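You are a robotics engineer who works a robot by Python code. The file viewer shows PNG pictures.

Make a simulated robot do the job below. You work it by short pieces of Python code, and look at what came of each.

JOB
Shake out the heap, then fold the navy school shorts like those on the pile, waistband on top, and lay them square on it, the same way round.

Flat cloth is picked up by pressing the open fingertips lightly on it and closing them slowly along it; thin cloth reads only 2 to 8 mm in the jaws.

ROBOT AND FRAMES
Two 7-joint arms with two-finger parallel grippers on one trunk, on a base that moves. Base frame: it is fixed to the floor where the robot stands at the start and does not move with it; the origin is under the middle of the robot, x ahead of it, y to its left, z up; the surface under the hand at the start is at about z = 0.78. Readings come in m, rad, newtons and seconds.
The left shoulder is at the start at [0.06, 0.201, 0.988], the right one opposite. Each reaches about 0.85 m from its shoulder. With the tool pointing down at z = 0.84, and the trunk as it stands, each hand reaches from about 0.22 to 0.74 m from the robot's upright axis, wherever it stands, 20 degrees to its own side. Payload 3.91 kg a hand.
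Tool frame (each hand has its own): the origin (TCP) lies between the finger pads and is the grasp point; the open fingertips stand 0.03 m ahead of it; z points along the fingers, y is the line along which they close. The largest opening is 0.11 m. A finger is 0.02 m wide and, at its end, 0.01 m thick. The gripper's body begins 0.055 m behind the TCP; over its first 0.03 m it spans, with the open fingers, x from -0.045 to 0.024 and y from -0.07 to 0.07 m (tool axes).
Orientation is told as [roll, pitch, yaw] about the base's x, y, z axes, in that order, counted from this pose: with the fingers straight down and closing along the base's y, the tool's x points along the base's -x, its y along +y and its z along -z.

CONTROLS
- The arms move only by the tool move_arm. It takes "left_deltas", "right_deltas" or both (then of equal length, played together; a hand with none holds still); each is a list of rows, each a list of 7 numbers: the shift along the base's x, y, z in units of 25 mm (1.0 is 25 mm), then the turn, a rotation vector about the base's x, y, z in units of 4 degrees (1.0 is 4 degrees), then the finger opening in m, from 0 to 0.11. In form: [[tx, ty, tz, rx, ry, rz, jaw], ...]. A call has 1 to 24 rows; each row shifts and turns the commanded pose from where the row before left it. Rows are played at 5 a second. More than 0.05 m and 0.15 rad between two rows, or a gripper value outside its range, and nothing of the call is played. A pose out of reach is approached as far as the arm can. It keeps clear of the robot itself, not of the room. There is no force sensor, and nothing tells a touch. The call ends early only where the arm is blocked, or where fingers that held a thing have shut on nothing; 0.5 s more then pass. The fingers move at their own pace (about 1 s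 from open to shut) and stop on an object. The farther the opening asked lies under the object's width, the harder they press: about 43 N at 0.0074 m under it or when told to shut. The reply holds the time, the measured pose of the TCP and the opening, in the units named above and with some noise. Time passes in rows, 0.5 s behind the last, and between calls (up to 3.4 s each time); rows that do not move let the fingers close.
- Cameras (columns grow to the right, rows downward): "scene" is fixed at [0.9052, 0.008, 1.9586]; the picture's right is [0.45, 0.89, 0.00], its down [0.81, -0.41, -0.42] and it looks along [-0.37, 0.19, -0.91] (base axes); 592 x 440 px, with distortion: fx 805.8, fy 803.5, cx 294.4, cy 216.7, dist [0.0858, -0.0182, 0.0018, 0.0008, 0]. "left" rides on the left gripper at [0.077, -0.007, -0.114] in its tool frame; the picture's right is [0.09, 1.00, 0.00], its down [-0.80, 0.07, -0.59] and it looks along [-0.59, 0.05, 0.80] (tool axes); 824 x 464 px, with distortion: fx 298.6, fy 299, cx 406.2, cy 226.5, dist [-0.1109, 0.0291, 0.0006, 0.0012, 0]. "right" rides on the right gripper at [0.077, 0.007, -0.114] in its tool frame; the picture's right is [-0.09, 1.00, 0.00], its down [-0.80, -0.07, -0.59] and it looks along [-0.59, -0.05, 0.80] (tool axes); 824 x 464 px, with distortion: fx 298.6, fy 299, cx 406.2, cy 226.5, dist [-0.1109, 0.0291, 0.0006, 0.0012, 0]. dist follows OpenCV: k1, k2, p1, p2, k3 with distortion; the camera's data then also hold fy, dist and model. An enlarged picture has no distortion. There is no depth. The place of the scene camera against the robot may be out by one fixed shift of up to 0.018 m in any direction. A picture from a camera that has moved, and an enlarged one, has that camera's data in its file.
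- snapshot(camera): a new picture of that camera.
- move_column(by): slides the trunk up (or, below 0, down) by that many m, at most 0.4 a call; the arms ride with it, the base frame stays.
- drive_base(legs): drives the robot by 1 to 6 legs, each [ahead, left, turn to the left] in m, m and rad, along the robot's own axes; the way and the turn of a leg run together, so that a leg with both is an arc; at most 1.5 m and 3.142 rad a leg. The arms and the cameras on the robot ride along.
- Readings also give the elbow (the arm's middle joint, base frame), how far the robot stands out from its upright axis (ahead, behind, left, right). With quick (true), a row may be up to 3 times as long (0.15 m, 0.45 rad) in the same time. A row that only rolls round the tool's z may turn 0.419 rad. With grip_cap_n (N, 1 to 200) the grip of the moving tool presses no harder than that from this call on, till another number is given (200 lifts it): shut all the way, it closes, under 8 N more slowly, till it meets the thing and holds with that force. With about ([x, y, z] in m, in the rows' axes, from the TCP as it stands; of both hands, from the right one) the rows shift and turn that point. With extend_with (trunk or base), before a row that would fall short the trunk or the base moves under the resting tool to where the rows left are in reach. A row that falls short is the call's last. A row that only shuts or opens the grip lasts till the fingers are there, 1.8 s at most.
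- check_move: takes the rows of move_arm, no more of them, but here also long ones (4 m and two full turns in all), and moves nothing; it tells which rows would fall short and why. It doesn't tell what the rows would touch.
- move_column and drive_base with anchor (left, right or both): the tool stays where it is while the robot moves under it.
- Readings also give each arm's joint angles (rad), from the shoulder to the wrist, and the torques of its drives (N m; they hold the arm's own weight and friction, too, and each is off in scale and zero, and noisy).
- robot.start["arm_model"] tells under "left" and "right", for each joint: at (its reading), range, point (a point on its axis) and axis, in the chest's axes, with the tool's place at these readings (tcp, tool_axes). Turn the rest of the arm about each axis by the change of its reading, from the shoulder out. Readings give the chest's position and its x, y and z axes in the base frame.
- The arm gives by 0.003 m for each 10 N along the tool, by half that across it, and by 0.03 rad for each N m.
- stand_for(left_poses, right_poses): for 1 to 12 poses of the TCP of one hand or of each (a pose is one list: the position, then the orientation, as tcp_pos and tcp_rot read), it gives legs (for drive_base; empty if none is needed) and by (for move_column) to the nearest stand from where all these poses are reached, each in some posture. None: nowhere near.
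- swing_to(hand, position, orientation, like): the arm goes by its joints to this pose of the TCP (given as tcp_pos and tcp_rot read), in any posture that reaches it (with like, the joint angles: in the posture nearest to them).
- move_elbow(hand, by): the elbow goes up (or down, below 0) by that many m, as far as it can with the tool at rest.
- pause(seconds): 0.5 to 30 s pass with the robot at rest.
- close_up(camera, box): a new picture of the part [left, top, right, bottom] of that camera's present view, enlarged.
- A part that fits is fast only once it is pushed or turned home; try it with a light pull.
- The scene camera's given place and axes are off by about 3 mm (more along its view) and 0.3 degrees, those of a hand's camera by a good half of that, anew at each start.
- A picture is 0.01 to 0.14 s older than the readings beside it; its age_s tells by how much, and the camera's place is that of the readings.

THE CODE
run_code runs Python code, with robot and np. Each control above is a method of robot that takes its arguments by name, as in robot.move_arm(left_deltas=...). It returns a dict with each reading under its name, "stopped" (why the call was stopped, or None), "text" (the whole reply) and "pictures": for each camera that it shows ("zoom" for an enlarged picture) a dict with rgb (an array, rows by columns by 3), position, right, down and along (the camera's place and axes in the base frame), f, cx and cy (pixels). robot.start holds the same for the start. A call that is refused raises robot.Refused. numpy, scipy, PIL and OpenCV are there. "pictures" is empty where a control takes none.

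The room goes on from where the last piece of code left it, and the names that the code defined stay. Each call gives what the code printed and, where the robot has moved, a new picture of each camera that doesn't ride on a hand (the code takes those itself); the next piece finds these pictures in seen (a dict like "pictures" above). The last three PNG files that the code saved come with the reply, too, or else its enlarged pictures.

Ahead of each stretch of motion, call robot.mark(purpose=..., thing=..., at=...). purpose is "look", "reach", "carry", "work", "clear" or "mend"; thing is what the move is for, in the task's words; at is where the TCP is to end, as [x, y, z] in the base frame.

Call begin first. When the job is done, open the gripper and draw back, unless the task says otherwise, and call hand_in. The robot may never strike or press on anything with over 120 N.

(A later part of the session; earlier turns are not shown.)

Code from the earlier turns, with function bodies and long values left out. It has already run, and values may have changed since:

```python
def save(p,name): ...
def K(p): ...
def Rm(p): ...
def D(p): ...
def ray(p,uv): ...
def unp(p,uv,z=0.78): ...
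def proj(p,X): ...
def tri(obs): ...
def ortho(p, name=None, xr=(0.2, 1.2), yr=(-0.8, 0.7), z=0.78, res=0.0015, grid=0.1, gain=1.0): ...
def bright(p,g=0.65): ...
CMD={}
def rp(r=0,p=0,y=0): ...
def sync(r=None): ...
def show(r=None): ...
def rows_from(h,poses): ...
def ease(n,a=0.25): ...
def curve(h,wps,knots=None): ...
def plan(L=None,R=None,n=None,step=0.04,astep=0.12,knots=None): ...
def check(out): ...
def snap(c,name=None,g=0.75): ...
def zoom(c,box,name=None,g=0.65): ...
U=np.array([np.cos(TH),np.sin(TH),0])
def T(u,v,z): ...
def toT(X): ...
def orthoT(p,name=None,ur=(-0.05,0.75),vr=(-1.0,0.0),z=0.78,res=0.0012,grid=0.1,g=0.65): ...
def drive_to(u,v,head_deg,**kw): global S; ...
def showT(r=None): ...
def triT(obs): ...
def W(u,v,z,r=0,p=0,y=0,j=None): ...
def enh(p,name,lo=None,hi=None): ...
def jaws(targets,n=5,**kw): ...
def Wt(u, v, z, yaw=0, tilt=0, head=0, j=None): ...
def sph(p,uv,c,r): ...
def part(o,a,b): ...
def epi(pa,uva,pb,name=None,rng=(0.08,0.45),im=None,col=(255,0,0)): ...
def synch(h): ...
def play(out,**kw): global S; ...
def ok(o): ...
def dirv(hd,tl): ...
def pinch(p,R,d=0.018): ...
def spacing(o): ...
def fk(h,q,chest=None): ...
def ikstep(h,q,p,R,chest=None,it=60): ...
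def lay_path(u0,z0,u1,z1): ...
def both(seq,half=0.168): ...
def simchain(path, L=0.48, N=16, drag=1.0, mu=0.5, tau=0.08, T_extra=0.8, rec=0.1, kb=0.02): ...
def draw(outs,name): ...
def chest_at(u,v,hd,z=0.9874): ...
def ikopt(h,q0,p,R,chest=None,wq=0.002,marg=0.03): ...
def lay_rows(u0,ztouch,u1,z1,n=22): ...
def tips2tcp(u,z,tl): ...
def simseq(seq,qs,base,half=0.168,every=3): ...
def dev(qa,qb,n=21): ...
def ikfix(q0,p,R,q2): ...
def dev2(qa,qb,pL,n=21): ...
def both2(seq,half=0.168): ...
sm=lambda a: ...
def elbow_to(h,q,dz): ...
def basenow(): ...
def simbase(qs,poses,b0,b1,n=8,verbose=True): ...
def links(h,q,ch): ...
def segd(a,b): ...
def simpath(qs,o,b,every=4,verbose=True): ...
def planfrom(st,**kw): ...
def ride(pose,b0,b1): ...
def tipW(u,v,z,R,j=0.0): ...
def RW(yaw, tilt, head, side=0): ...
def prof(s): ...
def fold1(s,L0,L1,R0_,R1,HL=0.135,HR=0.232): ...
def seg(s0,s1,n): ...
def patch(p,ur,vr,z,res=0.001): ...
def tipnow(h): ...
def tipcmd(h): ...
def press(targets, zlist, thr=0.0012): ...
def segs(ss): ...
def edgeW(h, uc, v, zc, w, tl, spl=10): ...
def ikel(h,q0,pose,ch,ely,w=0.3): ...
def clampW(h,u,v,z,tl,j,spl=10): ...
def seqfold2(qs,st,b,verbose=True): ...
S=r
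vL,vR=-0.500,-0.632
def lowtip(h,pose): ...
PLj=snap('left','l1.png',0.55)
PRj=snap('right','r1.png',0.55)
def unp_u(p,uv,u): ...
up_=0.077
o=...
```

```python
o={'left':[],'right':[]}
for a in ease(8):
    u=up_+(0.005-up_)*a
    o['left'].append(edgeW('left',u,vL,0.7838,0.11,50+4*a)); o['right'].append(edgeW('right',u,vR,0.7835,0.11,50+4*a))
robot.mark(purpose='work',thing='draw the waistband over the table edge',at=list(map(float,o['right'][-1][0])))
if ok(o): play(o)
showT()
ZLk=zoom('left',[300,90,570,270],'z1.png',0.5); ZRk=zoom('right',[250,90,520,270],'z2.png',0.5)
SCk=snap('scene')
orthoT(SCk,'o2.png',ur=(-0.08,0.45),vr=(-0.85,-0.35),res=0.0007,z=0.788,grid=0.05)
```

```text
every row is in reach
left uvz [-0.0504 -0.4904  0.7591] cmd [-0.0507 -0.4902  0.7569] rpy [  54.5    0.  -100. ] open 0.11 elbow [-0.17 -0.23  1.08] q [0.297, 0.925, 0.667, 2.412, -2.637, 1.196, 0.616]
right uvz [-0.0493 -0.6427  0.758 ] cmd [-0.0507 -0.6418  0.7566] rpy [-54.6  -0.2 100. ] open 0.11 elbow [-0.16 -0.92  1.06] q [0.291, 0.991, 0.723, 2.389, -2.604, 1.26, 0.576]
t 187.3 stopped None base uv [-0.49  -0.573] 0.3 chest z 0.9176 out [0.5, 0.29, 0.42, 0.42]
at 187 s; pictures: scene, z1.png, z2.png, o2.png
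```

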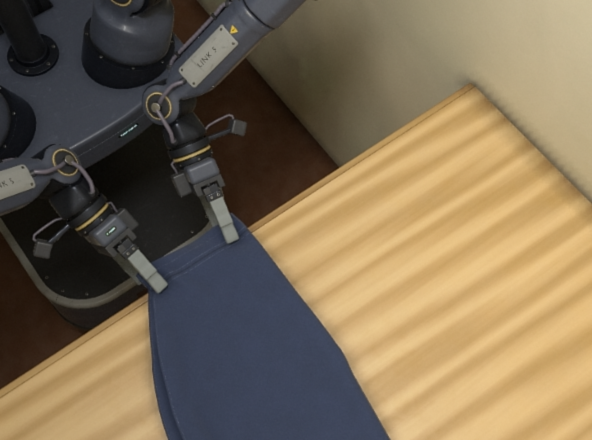

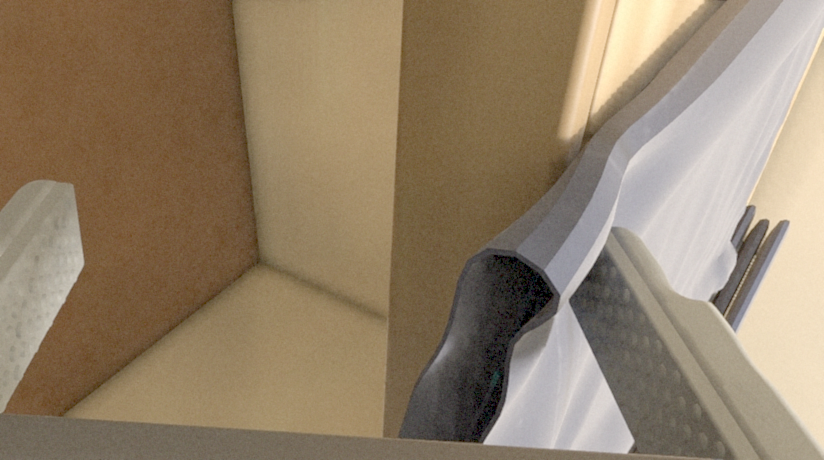

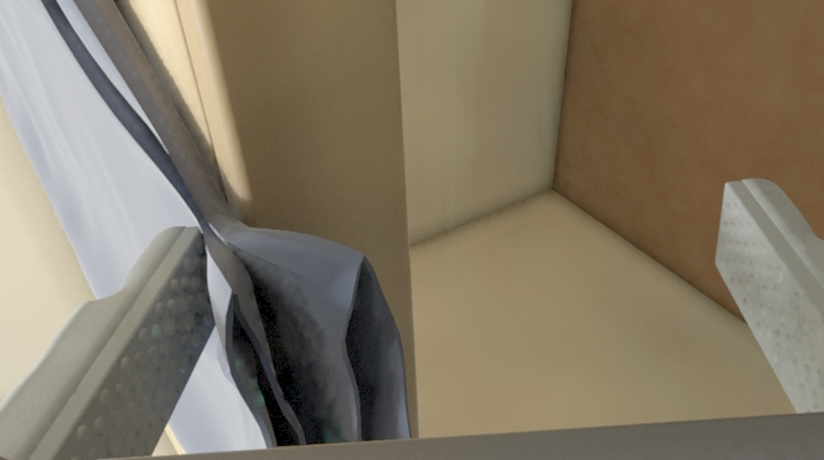

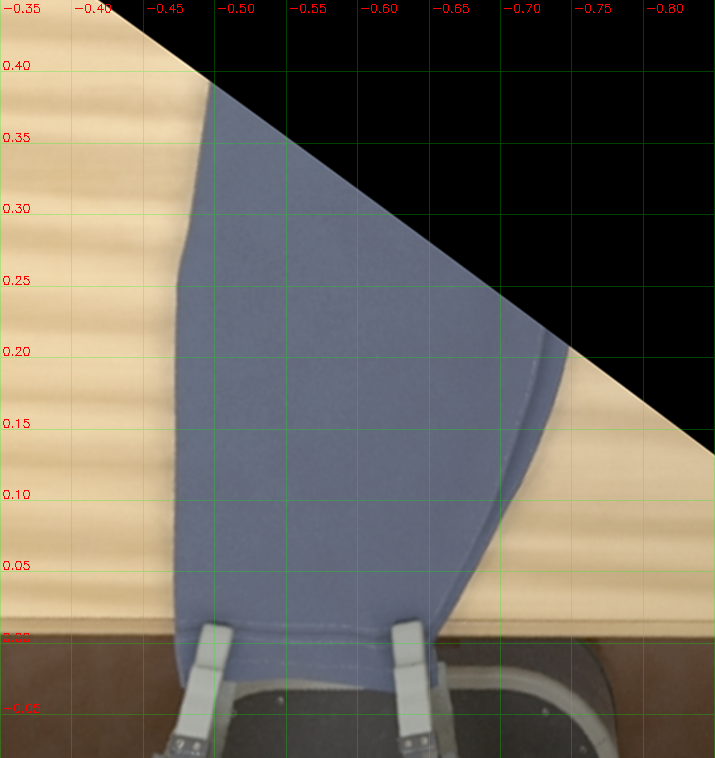

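```python
def lowW(h,ul,v,zl,w,tl,spl=10):
    # pose from the place (ul, zl) of the lower finger's pad corner
    sg=1 if h=='left' else -1; R=RW(-90*sg-sg*spl,tl,-sg*spl); up=R.apply([0,sg*1.0,0])
    return (T(ul,v,zl)+up*w/2+R.apply([0,0,0.03]),R,w)
keys=[(-0.052,0.706,0.105,55),(-0.040,0.718,0.095,57),(-0.028,0.730,0.083,59),(-0.017,0.742,0.07,61),(-0.012,0.755,0.06,62),(-0.012,0.769,0.05,62),(-0.012,0.782,0.042,62),(-0.012,0.784,0.04,62)]
o={'left':[lowW('left',k[0],vL+0.003,k[1],k[2],k[3]) for k in keys],'right':[lowW('right',k[0],vR,k[1],k[2],k[3]) for k in keys]}
oc={h:[lowW(h,-0.012,v,0.785+0.001*i,w,62) for i,w in enumerate((0.03,0.02,0.01,0.0,0.0,0.0))] for h,v in (('left',vL+0.003),('right',vR))}
robot.mark(purpose='reach',thing='waistband of the halved shorts',at=list(map(float,oc['right'][-1][0])))
if ok({h:o[h]+oc[h] for h in o}) and play(o):
    zoom('left',[300,110,520,270],'z1.png',0.5); zoom('right',[290,110,510,270],'z2.png',0.5)
showT()
```

```text
every row is in reach
left uvz [-0.0289 -0.4942  0.8155] cmd [-0.0288 -0.494   0.8157] rpy [  61.7   -0.1 -100. ] open 0.0391 elbow [-0.2  -0.22  1.11] q [0.302, 0.799, 0.754, 2.396, -2.613, 1.168, 0.602]
right uvz [-0.0285 -0.6361  0.8154] cmd [-0.0288 -0.635   0.8157] rpy [-61.9   0.2 100. ] open 0.0394 elbow [-0.18 -0.91  1.1 ] q [0.269, 0.866, 0.796, 2.372, -2.573, 1.244, 0.564]
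t 189.8 stopped None base uv [-0.49  -0.573] 0.3 chest z 0.9174 out [0.5, 0.29, 0.43, 0.42]
at 190 s; pictures: scene, z1.png, z2.png
```

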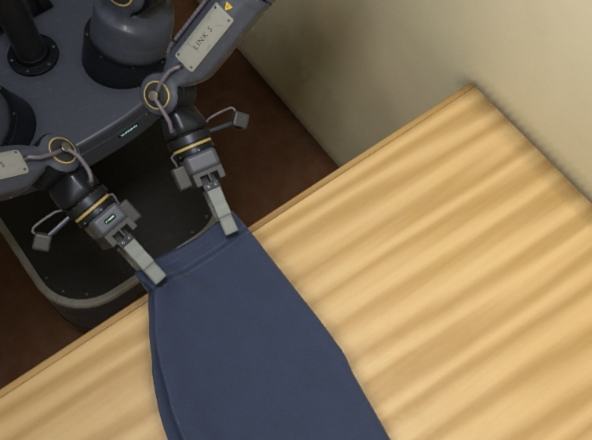

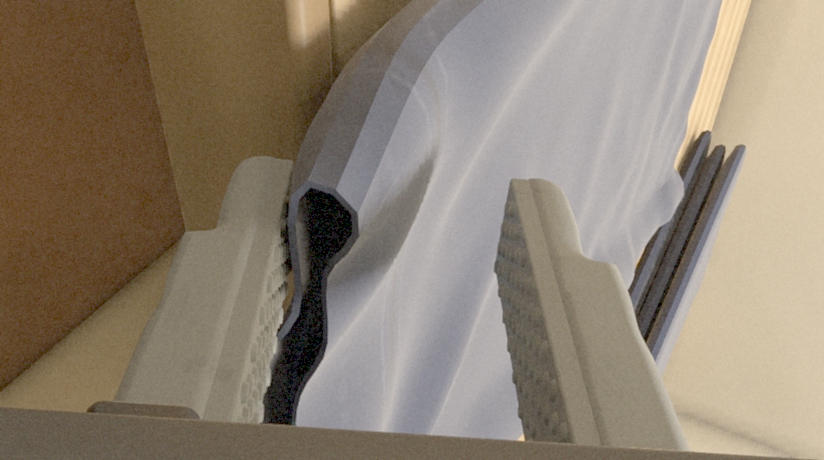

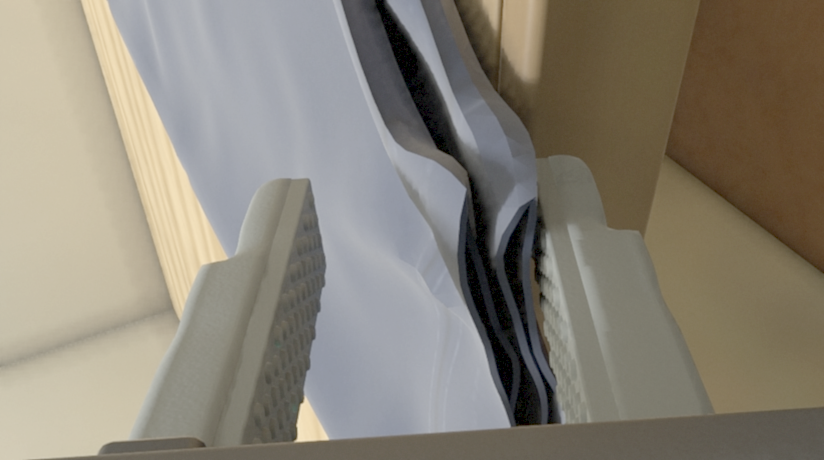

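```python
play(oc); showT()
ZLm=zoom('left',[300,110,520,270],'z1.png',0.5); ZRm=zoom('right',[290,110,510,270],'z2.png',0.5)
SCm=snap('scene'); PLm=snap('left'); PRm=snap('right')
orthoT(SCm,'o2.png',ur=(-0.08,0.45),vr=(-0.85,-0.35),res=0.0007,z=0.79,grid=0.05)
print(tipnow('left'),tipnow('right'))
```

```text
left uvz [-0.0379 -0.4927  0.8039] cmd [-0.0381 -0.4924  0.8041] rpy [  62.2    0.3 -100. ] open 0.0047 elbow [-0.19 -0.23  1.1 ] q [0.297, 0.846, 0.724, 2.426, -2.667, 1.236, 0.628]
right uvz [-0.0377 -0.6378  0.8034] cmd [-0.0381 -0.6366  0.8041] rpy [-62.2  -0.2 100. ] open 0.0053 elbow [-0.17 -0.91  1.09] q [0.269, 0.909, 0.768, 2.402, -2.628, 1.299, 0.6]
t 191.3 stopped None base uv [-0.49  -0.573] 0.3 chest z 0.9174 out [0.48, 0.29, 0.42, 0.42]
[-0.01176832 -0.49726824  0.78991933] [-0.0115736  -0.63314768  0.78941922]
at 191 s; pictures: scene, z1.png, z2.png, o2.png
```

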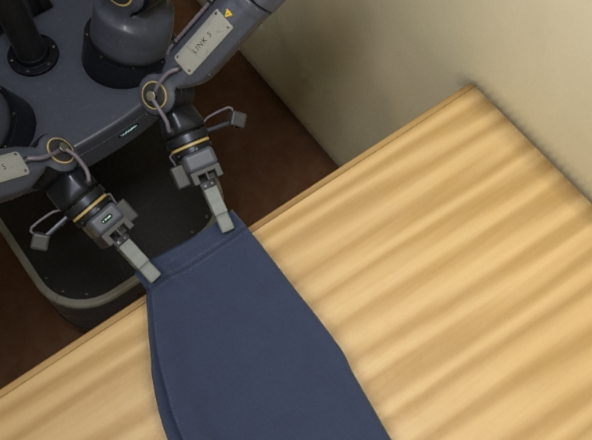

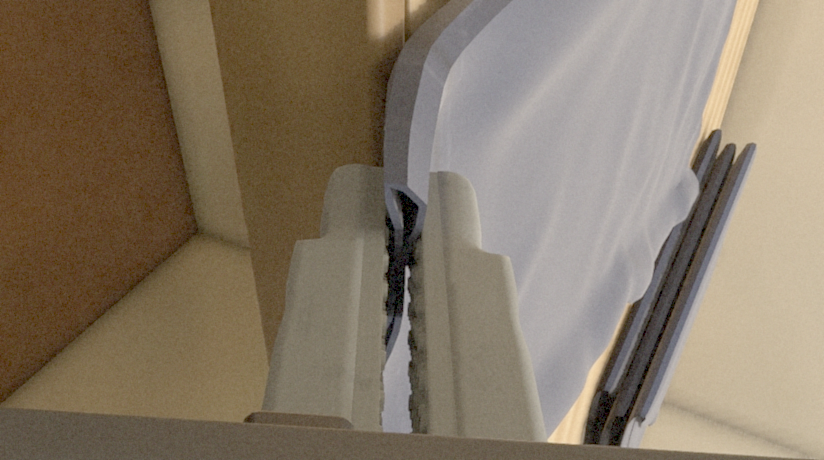

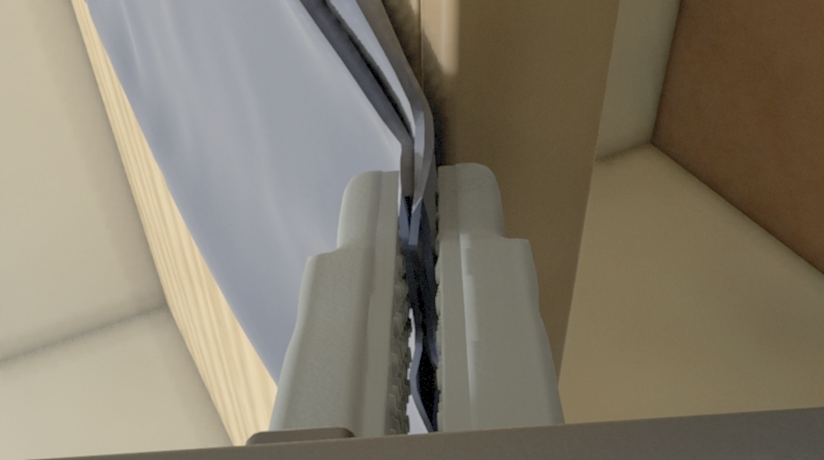

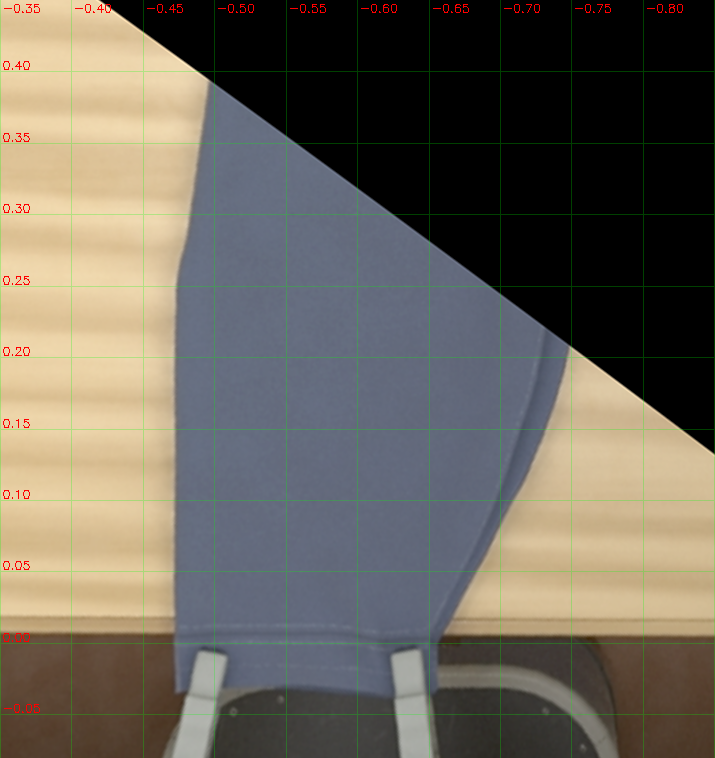

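```python
vL2,vR2=-0.497,-0.632
def pair(u,z,tl,spl=10,j=0.0,dv=0.0): return clampW('left',u,vL2+dv,z,tl,j,spl),clampW('right',u,vR2+dv,z,tl,j,spl)
ks=[pair(-0.06,0.84,50),pair(-0.10,0.93,34),pair(-0.115,1.015,22)]
o=plan(L=[k[0] for k in ks],R=[k[1] for k in ks],step=0.025,astep=0.1); print(len(o['left']))
robot.mark(purpose='work',thing='fold the waistband over onto the legs',at=list(map(float,pair(0.218,0.81,-10)[1][0])))
if ok(o): play(o)
showT()
SCn=snap('scene'); PLn=snap('left','l1.png',0.6); PRn=snap('right','r1.png',0.6)
orthoT(SCn,'o2.png',ur=(-0.15,0.4),vr=(-0.85,-0.35),res=0.0007,z=0.785,grid=0.05)
```

```text
14
every row is in reach
left uvz [-0.1258 -0.4953  1.0422] cmd [-0.1261 -0.495   1.0428] rpy [ 2.200e+01 -1.000e-01 -1.002e+02] open 0.0043 elbow [-0.42 -0.25  1.23] q [0.351, 0.042, 1.133, 1.81, -0.52, 1.262, -0.89]
right uvz [-0.1249 -0.6349  1.0421] cmd [-0.1261 -0.634   1.0428] rpy [-21.9  -0.2 100.1] open 0.0053 elbow [-0.35 -0.92  1.21] q [0.44, 0.257, 1.438, 1.785, -0.733, 1.396, -0.654]
t 194.5 stopped None base uv [-0.49  -0.573] 0.3 chest z 0.9179 out [0.4, 0.29, 0.4, 0.42]
at 195 s; pictures: scene, l1.png, r1.png, o2.png
```

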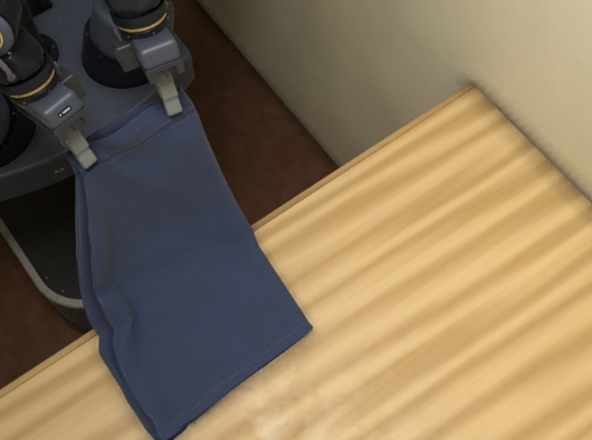

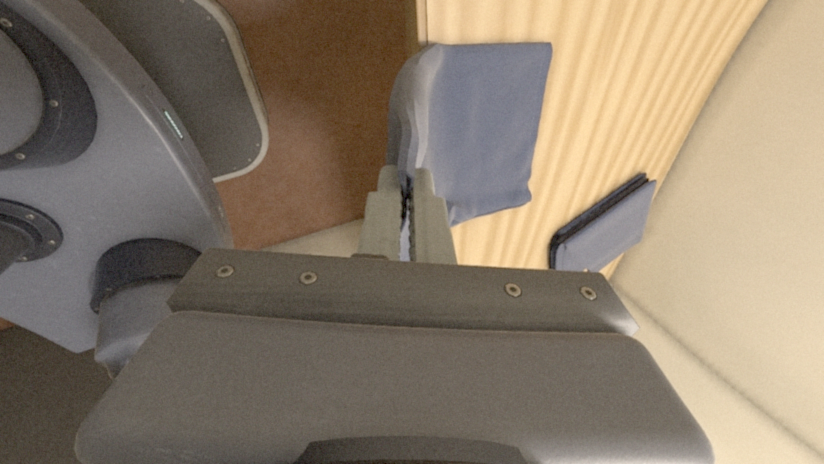

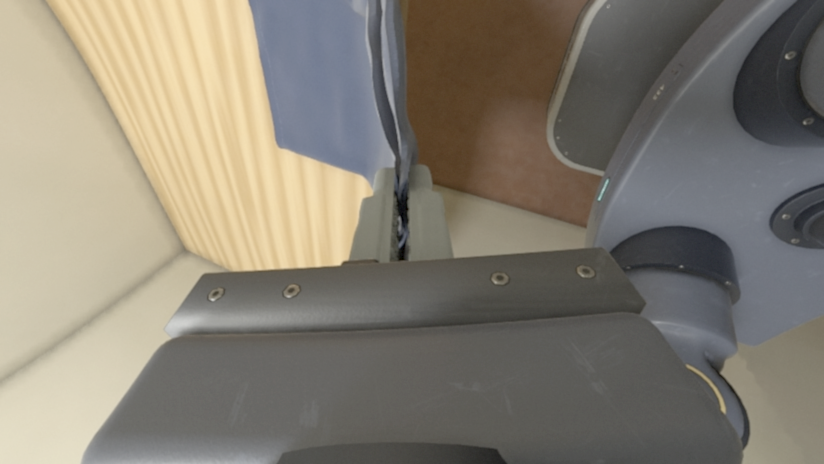

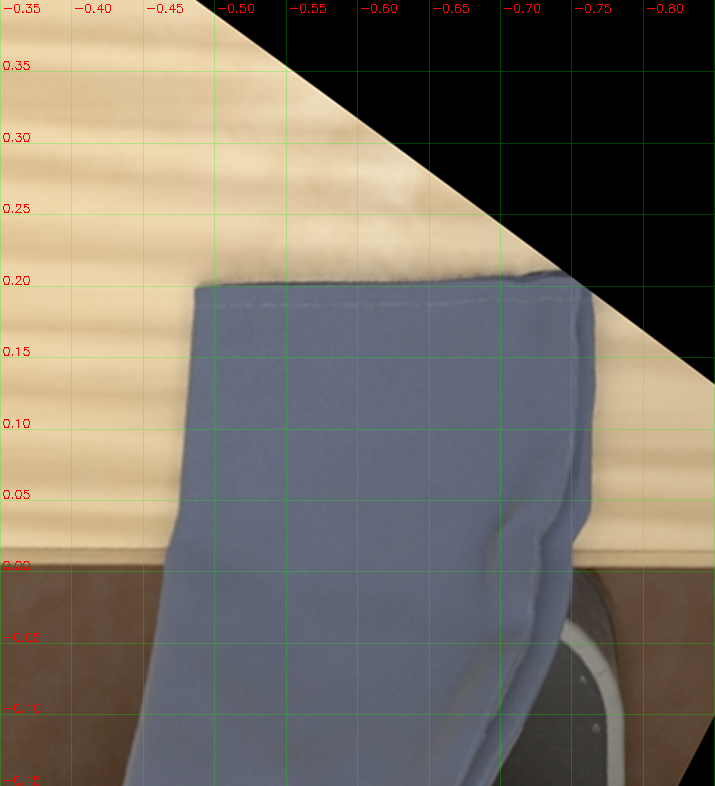

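```python
b=basenow()
robot.mark(purpose='work',thing='fold the waistband over onto the legs',at=list(map(float,pair(0.246,0.81,-10)[1][0])))
r=drive_to(b[0]+0.118,b[1],b[2]); showT(); print(tipnow('left'),tipnow('right'))
SCo=snap('scene'); snap('left','l1.png',0.6)
def pair2(u,z,tl,spl,out=0,j=0.0):
    a=tipW(u,vL2,z,RW(-90-spl,tl,-spl,-out),j); b_=tipW(u,vR2,z,RW(90+spl,tl,spl,out),j); return a,b_
ks=[pair2(0.05,0.995,10,7,1),pair2(0.13,0.925,0,4,3),pair2(0.21,0.852,-8,1,4),pair2(0.246,0.812,-12,0,4)]
o=plan(L=[k[0] for k in ks],R=[k[1] for k in ks],step=0.025,astep=0.1); print(len(o['left']))
qs={h:np.array(S[h+'_joint angles']) for h in ('left','right')}; simpath(qs,o,basenow(),every=99); ok(o)
```

```text
leg [ 0.11799855 -0.00058501] 0.0
left uvz [-0.0077 -0.4961  1.0421] cmd [-0.0077 -0.4961  1.0421] rpy [ 2.200e+01 -1.000e-01 -1.002e+02] open 0.0043 elbow [-0.3  -0.25  1.23] q [0.351, 0.042, 1.133, 1.81, -0.522, 1.262, -0.888]
right uvz [-0.0077 -0.636   1.042 ] cmd [-0.0077 -0.636   1.042 ] rpy [-21.9  -0.2 100. ] open 0.0053 elbow [-0.23 -0.92  1.21] q [0.445, 0.255, 1.442, 1.787, -0.731, 1.395, -0.654]
t 196.6 stopped None base uv [-0.369 -0.577] -0.2 chest z 0.9179 out [0.4, 0.29, 0.4, 0.42]
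[ 0.0033922  -0.49818352  1.01428485] [ 0.00333867 -0.63395614  1.0141625 ]
19
0 [('left', [0.35, 0.08, 1.13, 1.79, -0.54, 1.29, -0.88]), ('right', [0.36, 0.31, 1.38, 1.75, -0.76, 1.43, -0.64])]
18 [('left', [-0.05, 1.25, 0.75, 0.54, -0.87, 1.79, -1.14]), ('right', [-0.1, 1.32, 0.88, 0.47, -1.0, 1.83, -1.11])]
max err 0.0001 arm gap (np.float64(0.043), 5, (2, 2)) left elbow v max -0.243 right elbow v min -0.925
every row is in reach
at 197 s; pictures: scene, l1.png
```

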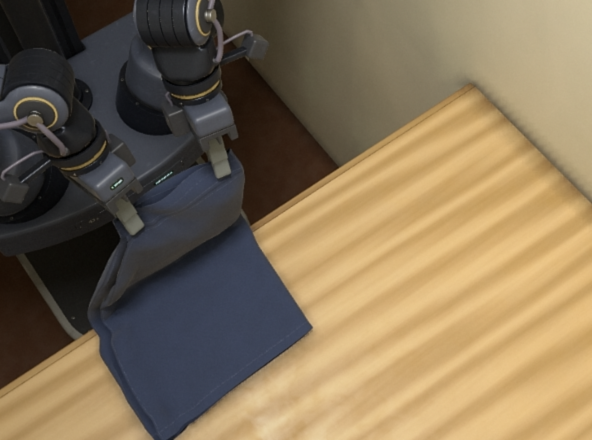

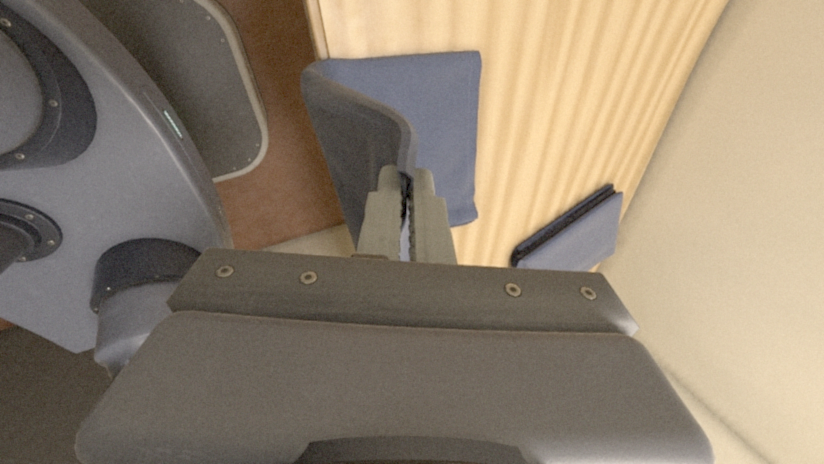

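```python
play(o); showT()
SCp=snap('scene'); PLp=snap('left','l1.png',0.6); PRp=snap('right','r1.png',0.6)
orthoT(SCp,'o2.png',ur=(-0.08,0.35),vr=(-0.85,-0.38),res=0.0006,z=0.795,grid=0.05)
```

```text
left uvz [ 0.2519 -0.4944  0.8412] cmd [ 0.2522 -0.495   0.8413] rpy [-12.   -4.  -90.1] open 0.0043 elbow [ 0.01 -0.35  1.03] q [-0.054, 1.23, 0.723, 0.567, -0.846, 1.773, -1.134]
right uvz [ 0.2516 -0.6339  0.8415] cmd [ 0.2522 -0.634   0.8413] rpy [11.7 -3.9 90.3] open 0.0053 elbow [ 0.01 -0.79  1.02] q [-0.075, 1.279, 0.85, 0.534, -0.963, 1.805, -1.093]
t 201.9 stopped None base uv [-0.37  -0.577] -0.2 chest z 0.9176 out [0.72, 0.29, 0.3, 0.29]
at 202 s; pictures: scene, l1.png, r1.png, o2.png
```

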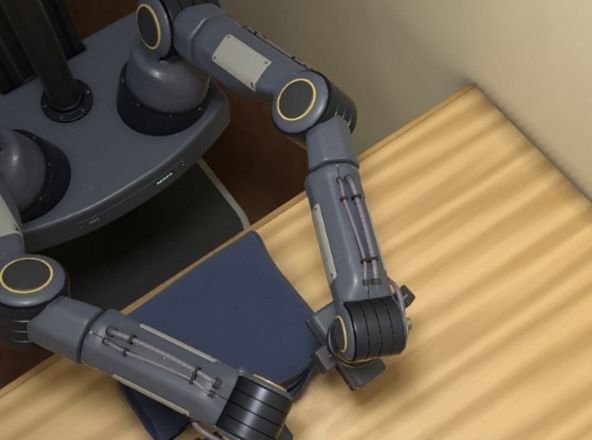

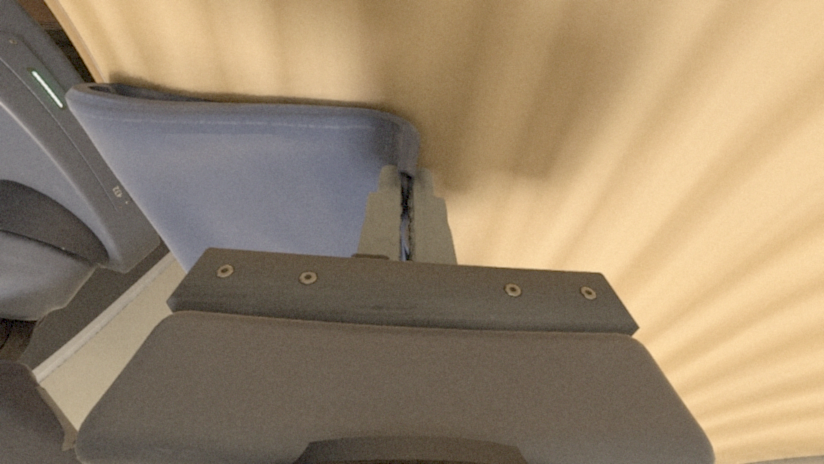

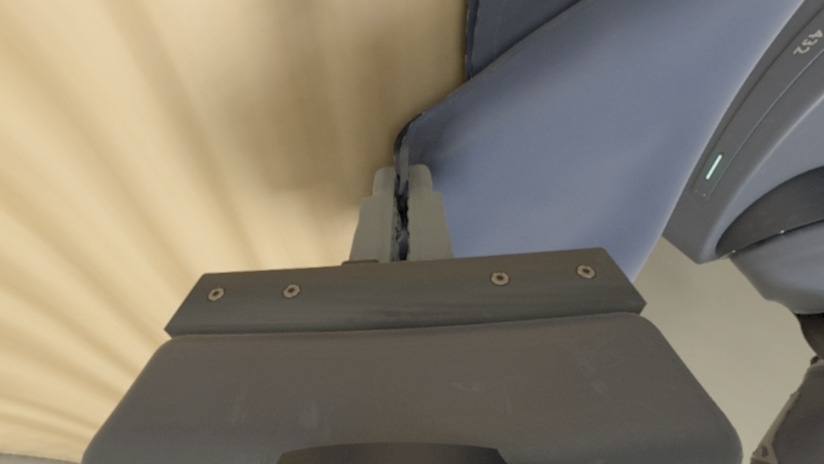

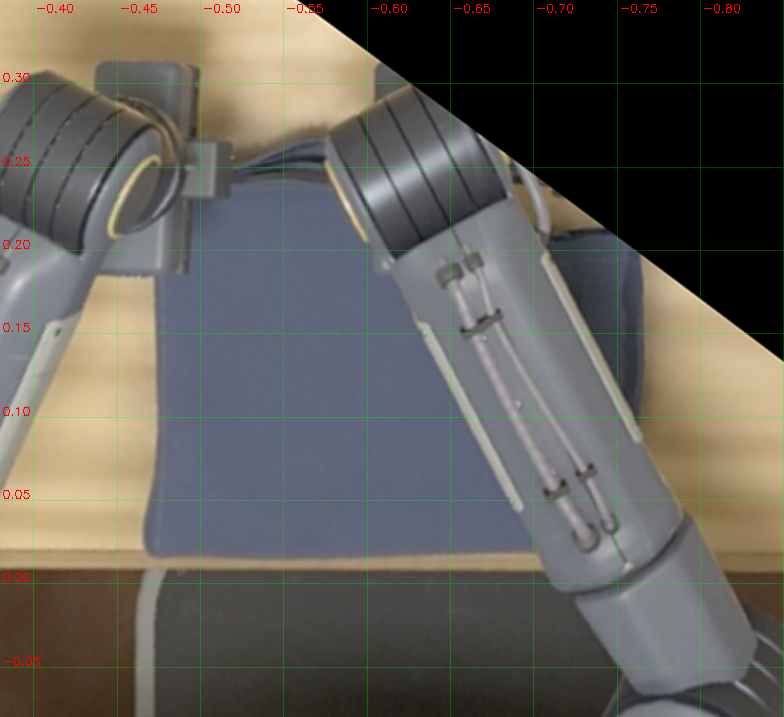

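```python
k0=pair2(0.251,0.800,-11,0,4)
o={'left':[pair2(0.249,0.805,-12,0,4)[0],k0[0]],'right':[pair2(0.249,0.805,-12,0,4)[1],k0[1]]}
for (u,z,tl,j) in [(0.254,0.800,-10,0.016),(0.259,0.799,-8,0.028),(0.266,0.798,-6,0.036),(0.278,0.796,-3,0.04),(0.292,0.795,0,0.04),(0.304,0.797,3,0.04),(0.311,0.812,5,0.04)]:
    k=pair2(u,z,tl,0,4,j); o['left'].append(k[0]); o['right'].append(k[1])
st={h:o[h][-1] for h in o}
upl=[tipW(0.27,-0.485,0.87,RW(-90,12,0,-2),0.06),clampW('left',0.13,-0.48,0.90,32,0.10)]
upr=[tipW(0.27,-0.66,0.87,RW(90,12,0,2),0.06),clampW('right',0.13,-0.735,0.90,32,0.10)]
o2=planfrom(st,L=upl,R=upr,step=0.035); o={h:o[h]+o2[h] for h in o}; print(len(o['left']))
robot.mark(purpose='clear',thing='waistband of the folded shorts',at=list(map(float,upr[-1][0])))
if ok(o): play(o)
showT()
SCq=snap('scene'); PLq=snap('left','l1.png',0.6); PRq=snap('right','r1.png',0.6)
orthoT(SCq,'o2.png',ur=(-0.08,0.35),vr=(-0.85,-0.38),res=0.0006,z=0.795,grid=0.05)
```

```text
19
every row is in reach
left uvz [ 0.1136 -0.4773  0.9256] cmd [ 0.1143 -0.4772  0.9254] rpy [  31.9    0.2 -100. ] open 0.0998 elbow [-0.19 -0.23  1.2 ] q [0.288, 0.396, 0.88, 1.916, -1.096, 0.864, -0.637]
right uvz [ 0.114  -0.7376  0.9252] cmd [ 0.1143 -0.7378  0.9254] rpy [-32.1  -0.2 100.1] open 0.0998 elbow [-0.21 -0.96  1.18] q [0.712, 0.386, 1.176, 1.951, -1.089, 0.852, -0.801]
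t 206.1 stopped None base uv [-0.37  -0.577] -0.2 chest z 0.9179 out [0.55, 0.29, 0.42, 0.46]
at 206 s; pictures: scene, l1.png, r1.png, o2.png
```

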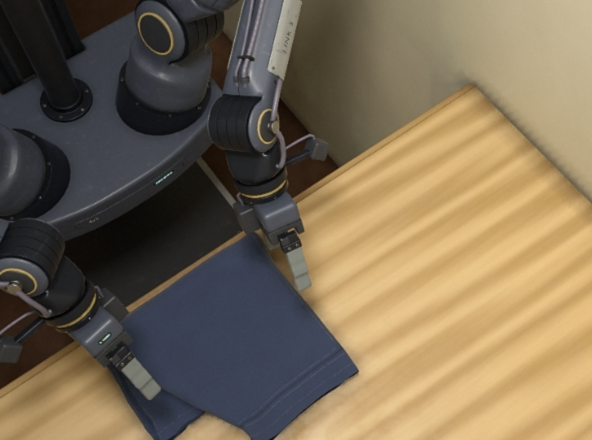

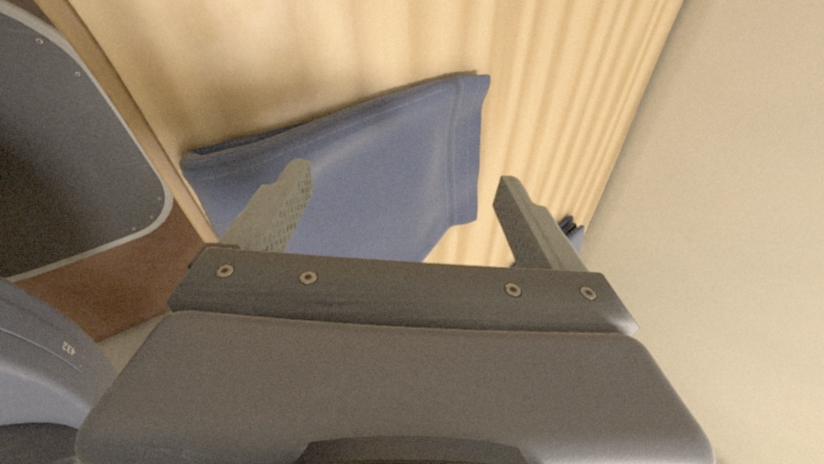

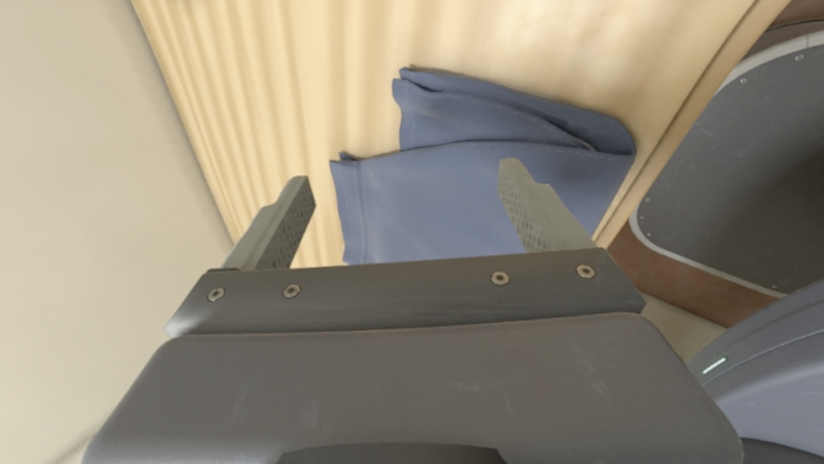

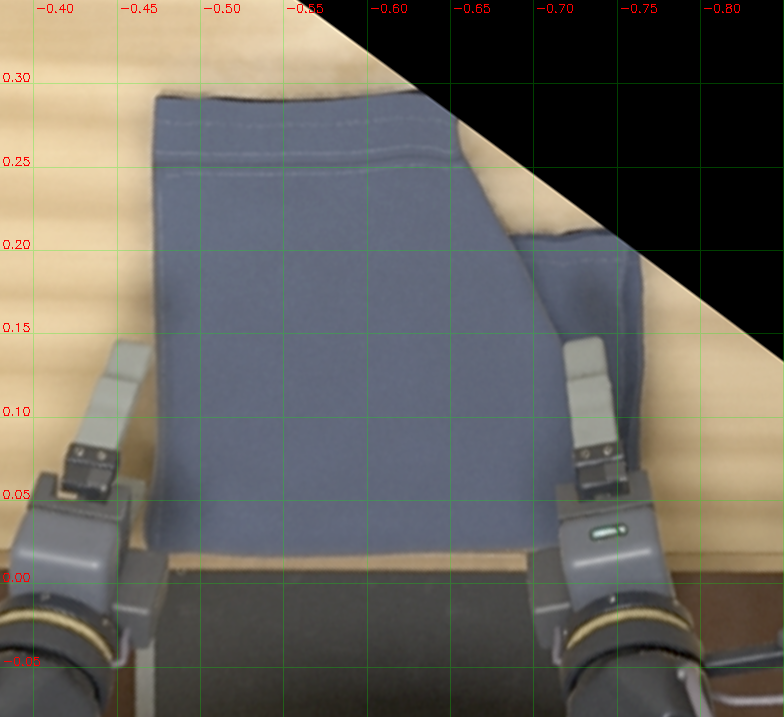

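```python
A_=np.array([0.578,-0.798]); HD=-67.6
dd=np.array([np.cos(np.radians(HD)),np.sin(np.radians(HD))]); ff=np.array([dd[1],-dd[0]]); print(dd,ff)
aL,aR=0.035,0.225
def pileW(h,s,z,tl,j=0.0,spl=0,dh=0.0,da=0.0):
    sg=1 if h=='left' else -1; p=A_+ff*((aL if h=='left' else aR)+da)+dd*s
    return tipW(p[0],p[1],z,RW(HD+dh-90*sg-sg*spl,tl,HD+dh-sg*spl),j)
def lay_pile(tl0,tl1,n=8):
    return {h:[pileW(h,0.28-0.245*a,1.07-0.235*a,tl0+(tl1-tl0)*a) for a in np.linspace(0,1,n)] for h in ('left','right')}
import itertools
res=[]
for bu,bv,hd in itertools.product((-0.15,),(-0.6,-0.68,-0.76,-0.84),(-20,-30,-40,-50)):
    ch=chest_at(bu,bv,hd,1.137); o=lay_pile(65,55,4); qs={}; em=0
    for h in o:
        qs[h],e=ikel(h,[0.2,0.9,0.7,1.4,-1.5,0.9,-0.4],o[h][0],ch,0.33); em=max(em,e)
    gap=9; q6=0;q5=0;q4=9
    for k in range(4):
        for h in o:
            qs[h],e=ikstep(h,qs[h],o[h][k][0],o[h][k][1],ch); em=max(em,e); q6=max(q6,abs(qs[h][5])); q5=max(q5,abs(qs[h][4])); q4=min(q4,qs[h][3])
        Lk=links('left',qs['left'],ch); Rk=links('right',qs['right'],ch)
        gap=min(gap,min(segd(a,b_) for i,a in enumerate(Lk) for j,b_ in enumerate(Rk) if not(i==6 and j==6)))
    print(bu,bv,hd,'err',round(em,4),'gap',round(gap,3),'q6',round(q6,2),'q5',round(q5,2),'q4min',round(q4,2))
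```

```text
[ 0.38107038 -0.92454603] [-0.92454603 -0.38107038]
-0.15 -0.6 -20 err 0.087 gap 0.043 q6 1.82 q5 2.68 q4min 0.03
-0.15 -0.6 -30 err 0.0532 gap 0.057 q6 1.74 q5 2.72 q4min 0.03
-0.15 -0.6 -40 err 0.0207 gap 0.06 q6 1.62 q5 2.67 q4min 0.03
-0.15 -0.6 -50 err 0.0306 gap 0.083 q6 1.49 q5 2.83 q4min 0.03
-0.15 -0.68 -20 err 0.045 gap 0.049 q6 1.92 q5 2.7 q4min 0.03
-0.15 -0.68 -30 err 0.0123 gap 0.053 q6 1.82 q5 2.69 q4min 0.03
-0.15 -0.68 -40 err 0.0016 gap 0.074 q6 1.7 q5 2.66 q4min 0.42
-0.15 -0.68 -50 err 0.0169 gap -0.06 q6 1.07 q5 1.94 q4min 0.03
-0.15 -0.76 -20 err 0.0104 gap 0.041 q6 1.97 q5 2.66 q4min 0.03
-0.15 -0.76 -30 err 0.0007 gap 0.069 q6 1.85 q5 2.65 q4min 0.54
-0.15 -0.76 -40 err 0.0016 gap 0.058 q6 1.72 q5 2.64 q4min 0.49
-0.15 -0.76 -50 err 0.0115 gap -0.064 q6 1.19 q5 1.63 q4min 0.03
-0.15 -0.84 -20 err 0.0005 gap 0.057 q6 2.0 q5 2.63 q4min 0.48
-0.15 -0.84 -30 err 0.001 gap 0.029 q6 1.87 q5 2.64 q4min 0.63
-0.15 -0.84 -40 err 0.0009 gap -0.05 q6 1.33 q5 1.8 q4min 0.33
-0.15 -0.84 -50 err 0.0143 gap -0.038 q6 1.39 q5 1.47 q4min 0.03
at 206 s; pictures: none, as the robot has not moved
```

```python
vL,vR=-0.507,-0.697
robot.mark(purpose='reach',thing='folded shorts, at the cross fold',at=list(map(float,T(-0.035,vL,0.805))))
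r=drive_to(-0.485,-0.60,0); showT()
def edge0(h,uc,zc,w,tl): return edgeW(h,uc,vL if h=='left' else vR,zc,w,tl,spl=0)
o=plan(L=[edge0('left',0.045,0.885,0.11,44),edge0('left',0.055,0.83,0.11,50)],R=[edge0('right',0.045,0.885,0.11,44),edge0('right',0.055,0.83,0.11,50)],knots=[0,0.55,1],step=0.025,astep=0.1)
print([lowtip('left',p).round(3).tolist() for p in o['left']])
qs={h:np.array(S[h+'_joint angles']) for h in ('left','right')}; simpath(qs,o,basenow(),every=99)
if ok(o): play(o)
showT()
SCr=snap('scene'); PLr=snap('left','l1.png',0.55); PRr=snap('right','r1.png',0.55)
orthoT(SCr,'o2.png',ur=(-0.08,0.35),vr=(-0.85,-0.38),res=0.0006,z=0.795,grid=0.05)
```

```text
leg [-0.11539022 -0.02275501] 0.003042266695444301
left uvz [-6.000e-04 -4.996e-01  9.245e-01] cmd [-6.000e-04 -4.996e-01  9.245e-01] rpy [ 32.1  -0.1 -99.8] open 0.0998 elbow [-0.3  -0.26  1.2 ] q [0.288, 0.398, 0.876, 1.918, -1.1, 0.853, -0.632]
right uvz [ 7.000e-04 -7.600e-01  9.244e-01] cmd [ 7.000e-04 -7.600e-01  9.244e-01] rpy [-32.    0.2 100.2] open 0.0998 elbow [-0.33 -0.98  1.18] q [0.705, 0.387, 1.171, 1.951, -1.096, 0.855, -0.798]
t 207.4 stopped None base uv [-0.487 -0.602] 0.2 chest z 0.9179 out [0.55, 0.29, 0.42, 0.46]
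[[-0.029, -0.497, 0.867], [-0.032, -0.5, 0.856], [-0.035, -0.503, 0.84], [-0.035, -0.506, 0.824], [-0.034, -0.507, 0.806], [-0.03, -0.507, 0.788], [-0.025, -0.507, 0.77], [-0.019, -0.507, 0.754], [-0.016, -0.507, 0.746]]
0 [('left', [0.28, 0.4, 0.85, 1.94, -1.15, 0.83, -0.58]), ('right', [0.62, 0.41, 1.12, 1.97, -1.17, 0.85, -0.68])]
8 [('left', [0.11, 0.69, 0.58, 2.22, -2.21, 0.95, 0.54]), ('right', [0.25, 0.76, 0.75, 2.23, -2.21, 1.05, 0.46])]
max err 0.0002 arm gap (np.float64(0.089), 6, (2, 2)) left elbow v max -0.26 right elbow v min -0.984
every row is in reach
left uvz [-0.005  -0.5071  0.8079] cmd [-0.0033 -0.507   0.8072] rpy [ 50.2  -0.2 -89.9] open 0.1076 elbow [-0.21 -0.29  1.16] q [0.099, 0.689, 0.592, 2.236, -2.204, 0.972, 0.553]
right uvz [-0.0048 -0.6966  0.8075] cmd [-0.0033 -0.697   0.8072] rpy [-50.3   0.   90.2] open 0.1097 elbow [-0.2  -0.94  1.13] q [0.274, 0.756, 0.777, 2.25, -2.224, 1.072, 0.457]
t 209.6 stopped None base uv [-0.487 -0.602] 0.2 chest z 0.9181 out [0.55, 0.29, 0.39, 0.42]
at 210 s; pictures: scene, l1.png, r1.png, o2.png
```

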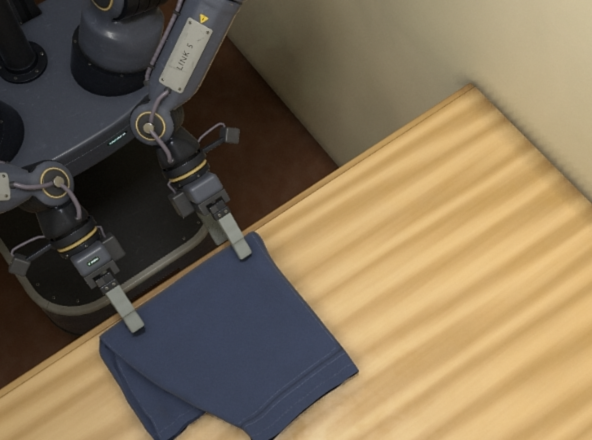

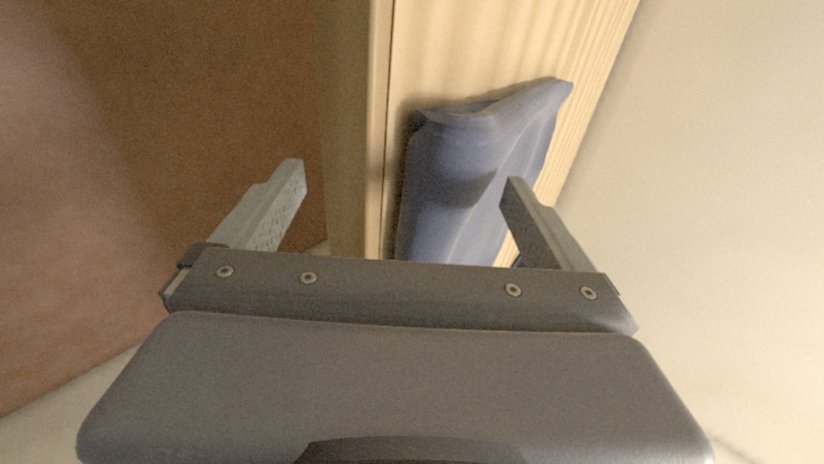

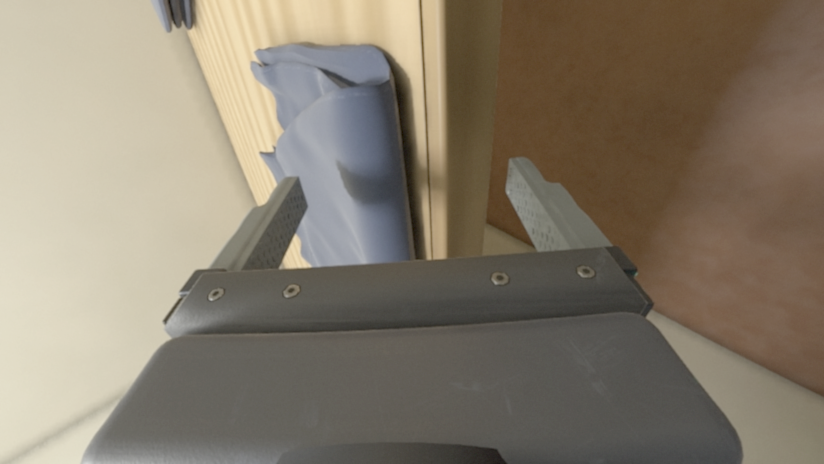

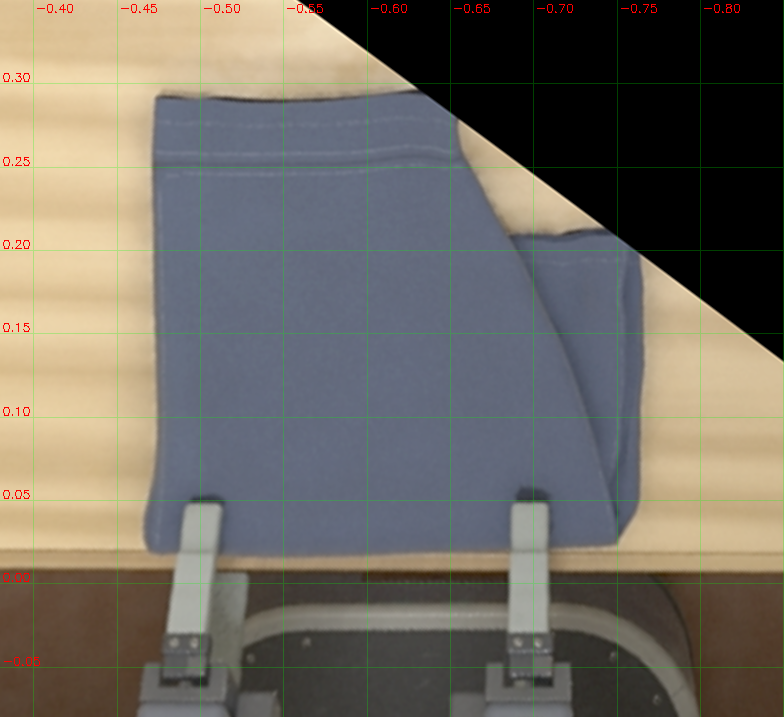

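```python
up_=0.064
o=plan(L=[edge0('left',0.058,0.812,0.11,50),edge0('left',up_,0.797,0.11,50)],R=[edge0('right',0.058,0.812,0.11,50),edge0('right',up_,0.797,0.11,50)],step=0.013)
robot.mark(purpose='work',thing='draw the folded shorts over the table edge',at=list(map(float,edge0('right',0.005,0.789,0.11,54)[0])))
if ok(o) and play(o):
    tg={h:edge0(h,up_,0.792,0.11,50) for h in ('left','right')}
    dn=press(tg,[0,-0.0025,-0.005,-0.007],thr=0.0018); print(dn)
    zc={h:0.792+CMD[h][0][2]-tg[h][0][2] for h in tg}; print(zc)
    if len(dn)==2:
        o={h:[edge0(h,up_+(0.005-up_)*a,zc[h],0.11,50+4*a) for a in ease(7)] for h in tg}
        if ok(o): play(o)
showT()
zoom('left',[300,70,570,270],'z1.png',0.5); zoom('right',[250,70,520,270],'z2.png',0.5)
SCs=snap('scene'); orthoT(SCs,'o2.png',ur=(-0.1,0.33),vr=(-0.85,-0.38),res=0.0006,z=0.795,grid=0.05)
```

```text
every row is in reach
left 0.7499 0.7512 0.0004 [-4.83, -10.7, 3.58, -2.12]
right 0.7499 0.7509 0.0003 [-6.69, -16.06, 5.23, -2.31]
left 0.7474 0.7491 0.0008 [-4.44, -9.76, 3.63, -2.38]
right 0.7474 0.7484 0.0003 [-6.42, -15.23, 4.62, -2.71]
left 0.7449 0.7475 0.0017 [-4.37, -8.81, 2.74, -1.46]
right 0.7449 0.7469 0.0013 [-6.69, -14.59, 4.4, -2.29]
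left 0.7429 0.7467 0.0029 [-3.7, -8.06, 2.18, -1.18]
right 0.7429 0.746 0.0024 [-6.1, -13.33, 3.9, -1.68]
{'left': True, 'right': True}
{'left': np.float64(0.7850000000000001), 'right': np.float64(0.7850000000000001)}
every row is in reach
left uvz [-0.052  -0.5071  0.7613] cmd [-0.0516 -0.507   0.7581] rpy [ 54.9   0.  -89.7] open 0.1082 elbow [-0.16 -0.3   1.11] q [0.089, 0.901, 0.543, 2.4, -2.48, 1.302, 0.822]
right uvz [-0.052  -0.6969  0.7604] cmd [-0.0516 -0.697   0.7581] rpy [-54.9  -0.1  90.2] open 0.11 elbow [-0.16 -0.93  1.08] q [0.239, 0.955, 0.668, 2.416, -2.519, 1.365, 0.719]
t 214.5 stopped None base uv [-0.487 -0.602] 0.2 chest z 0.9184 out [0.5, 0.29, 0.37, 0.41]
at 215 s; pictures: scene, z1.png, z2.png, o2.png
```

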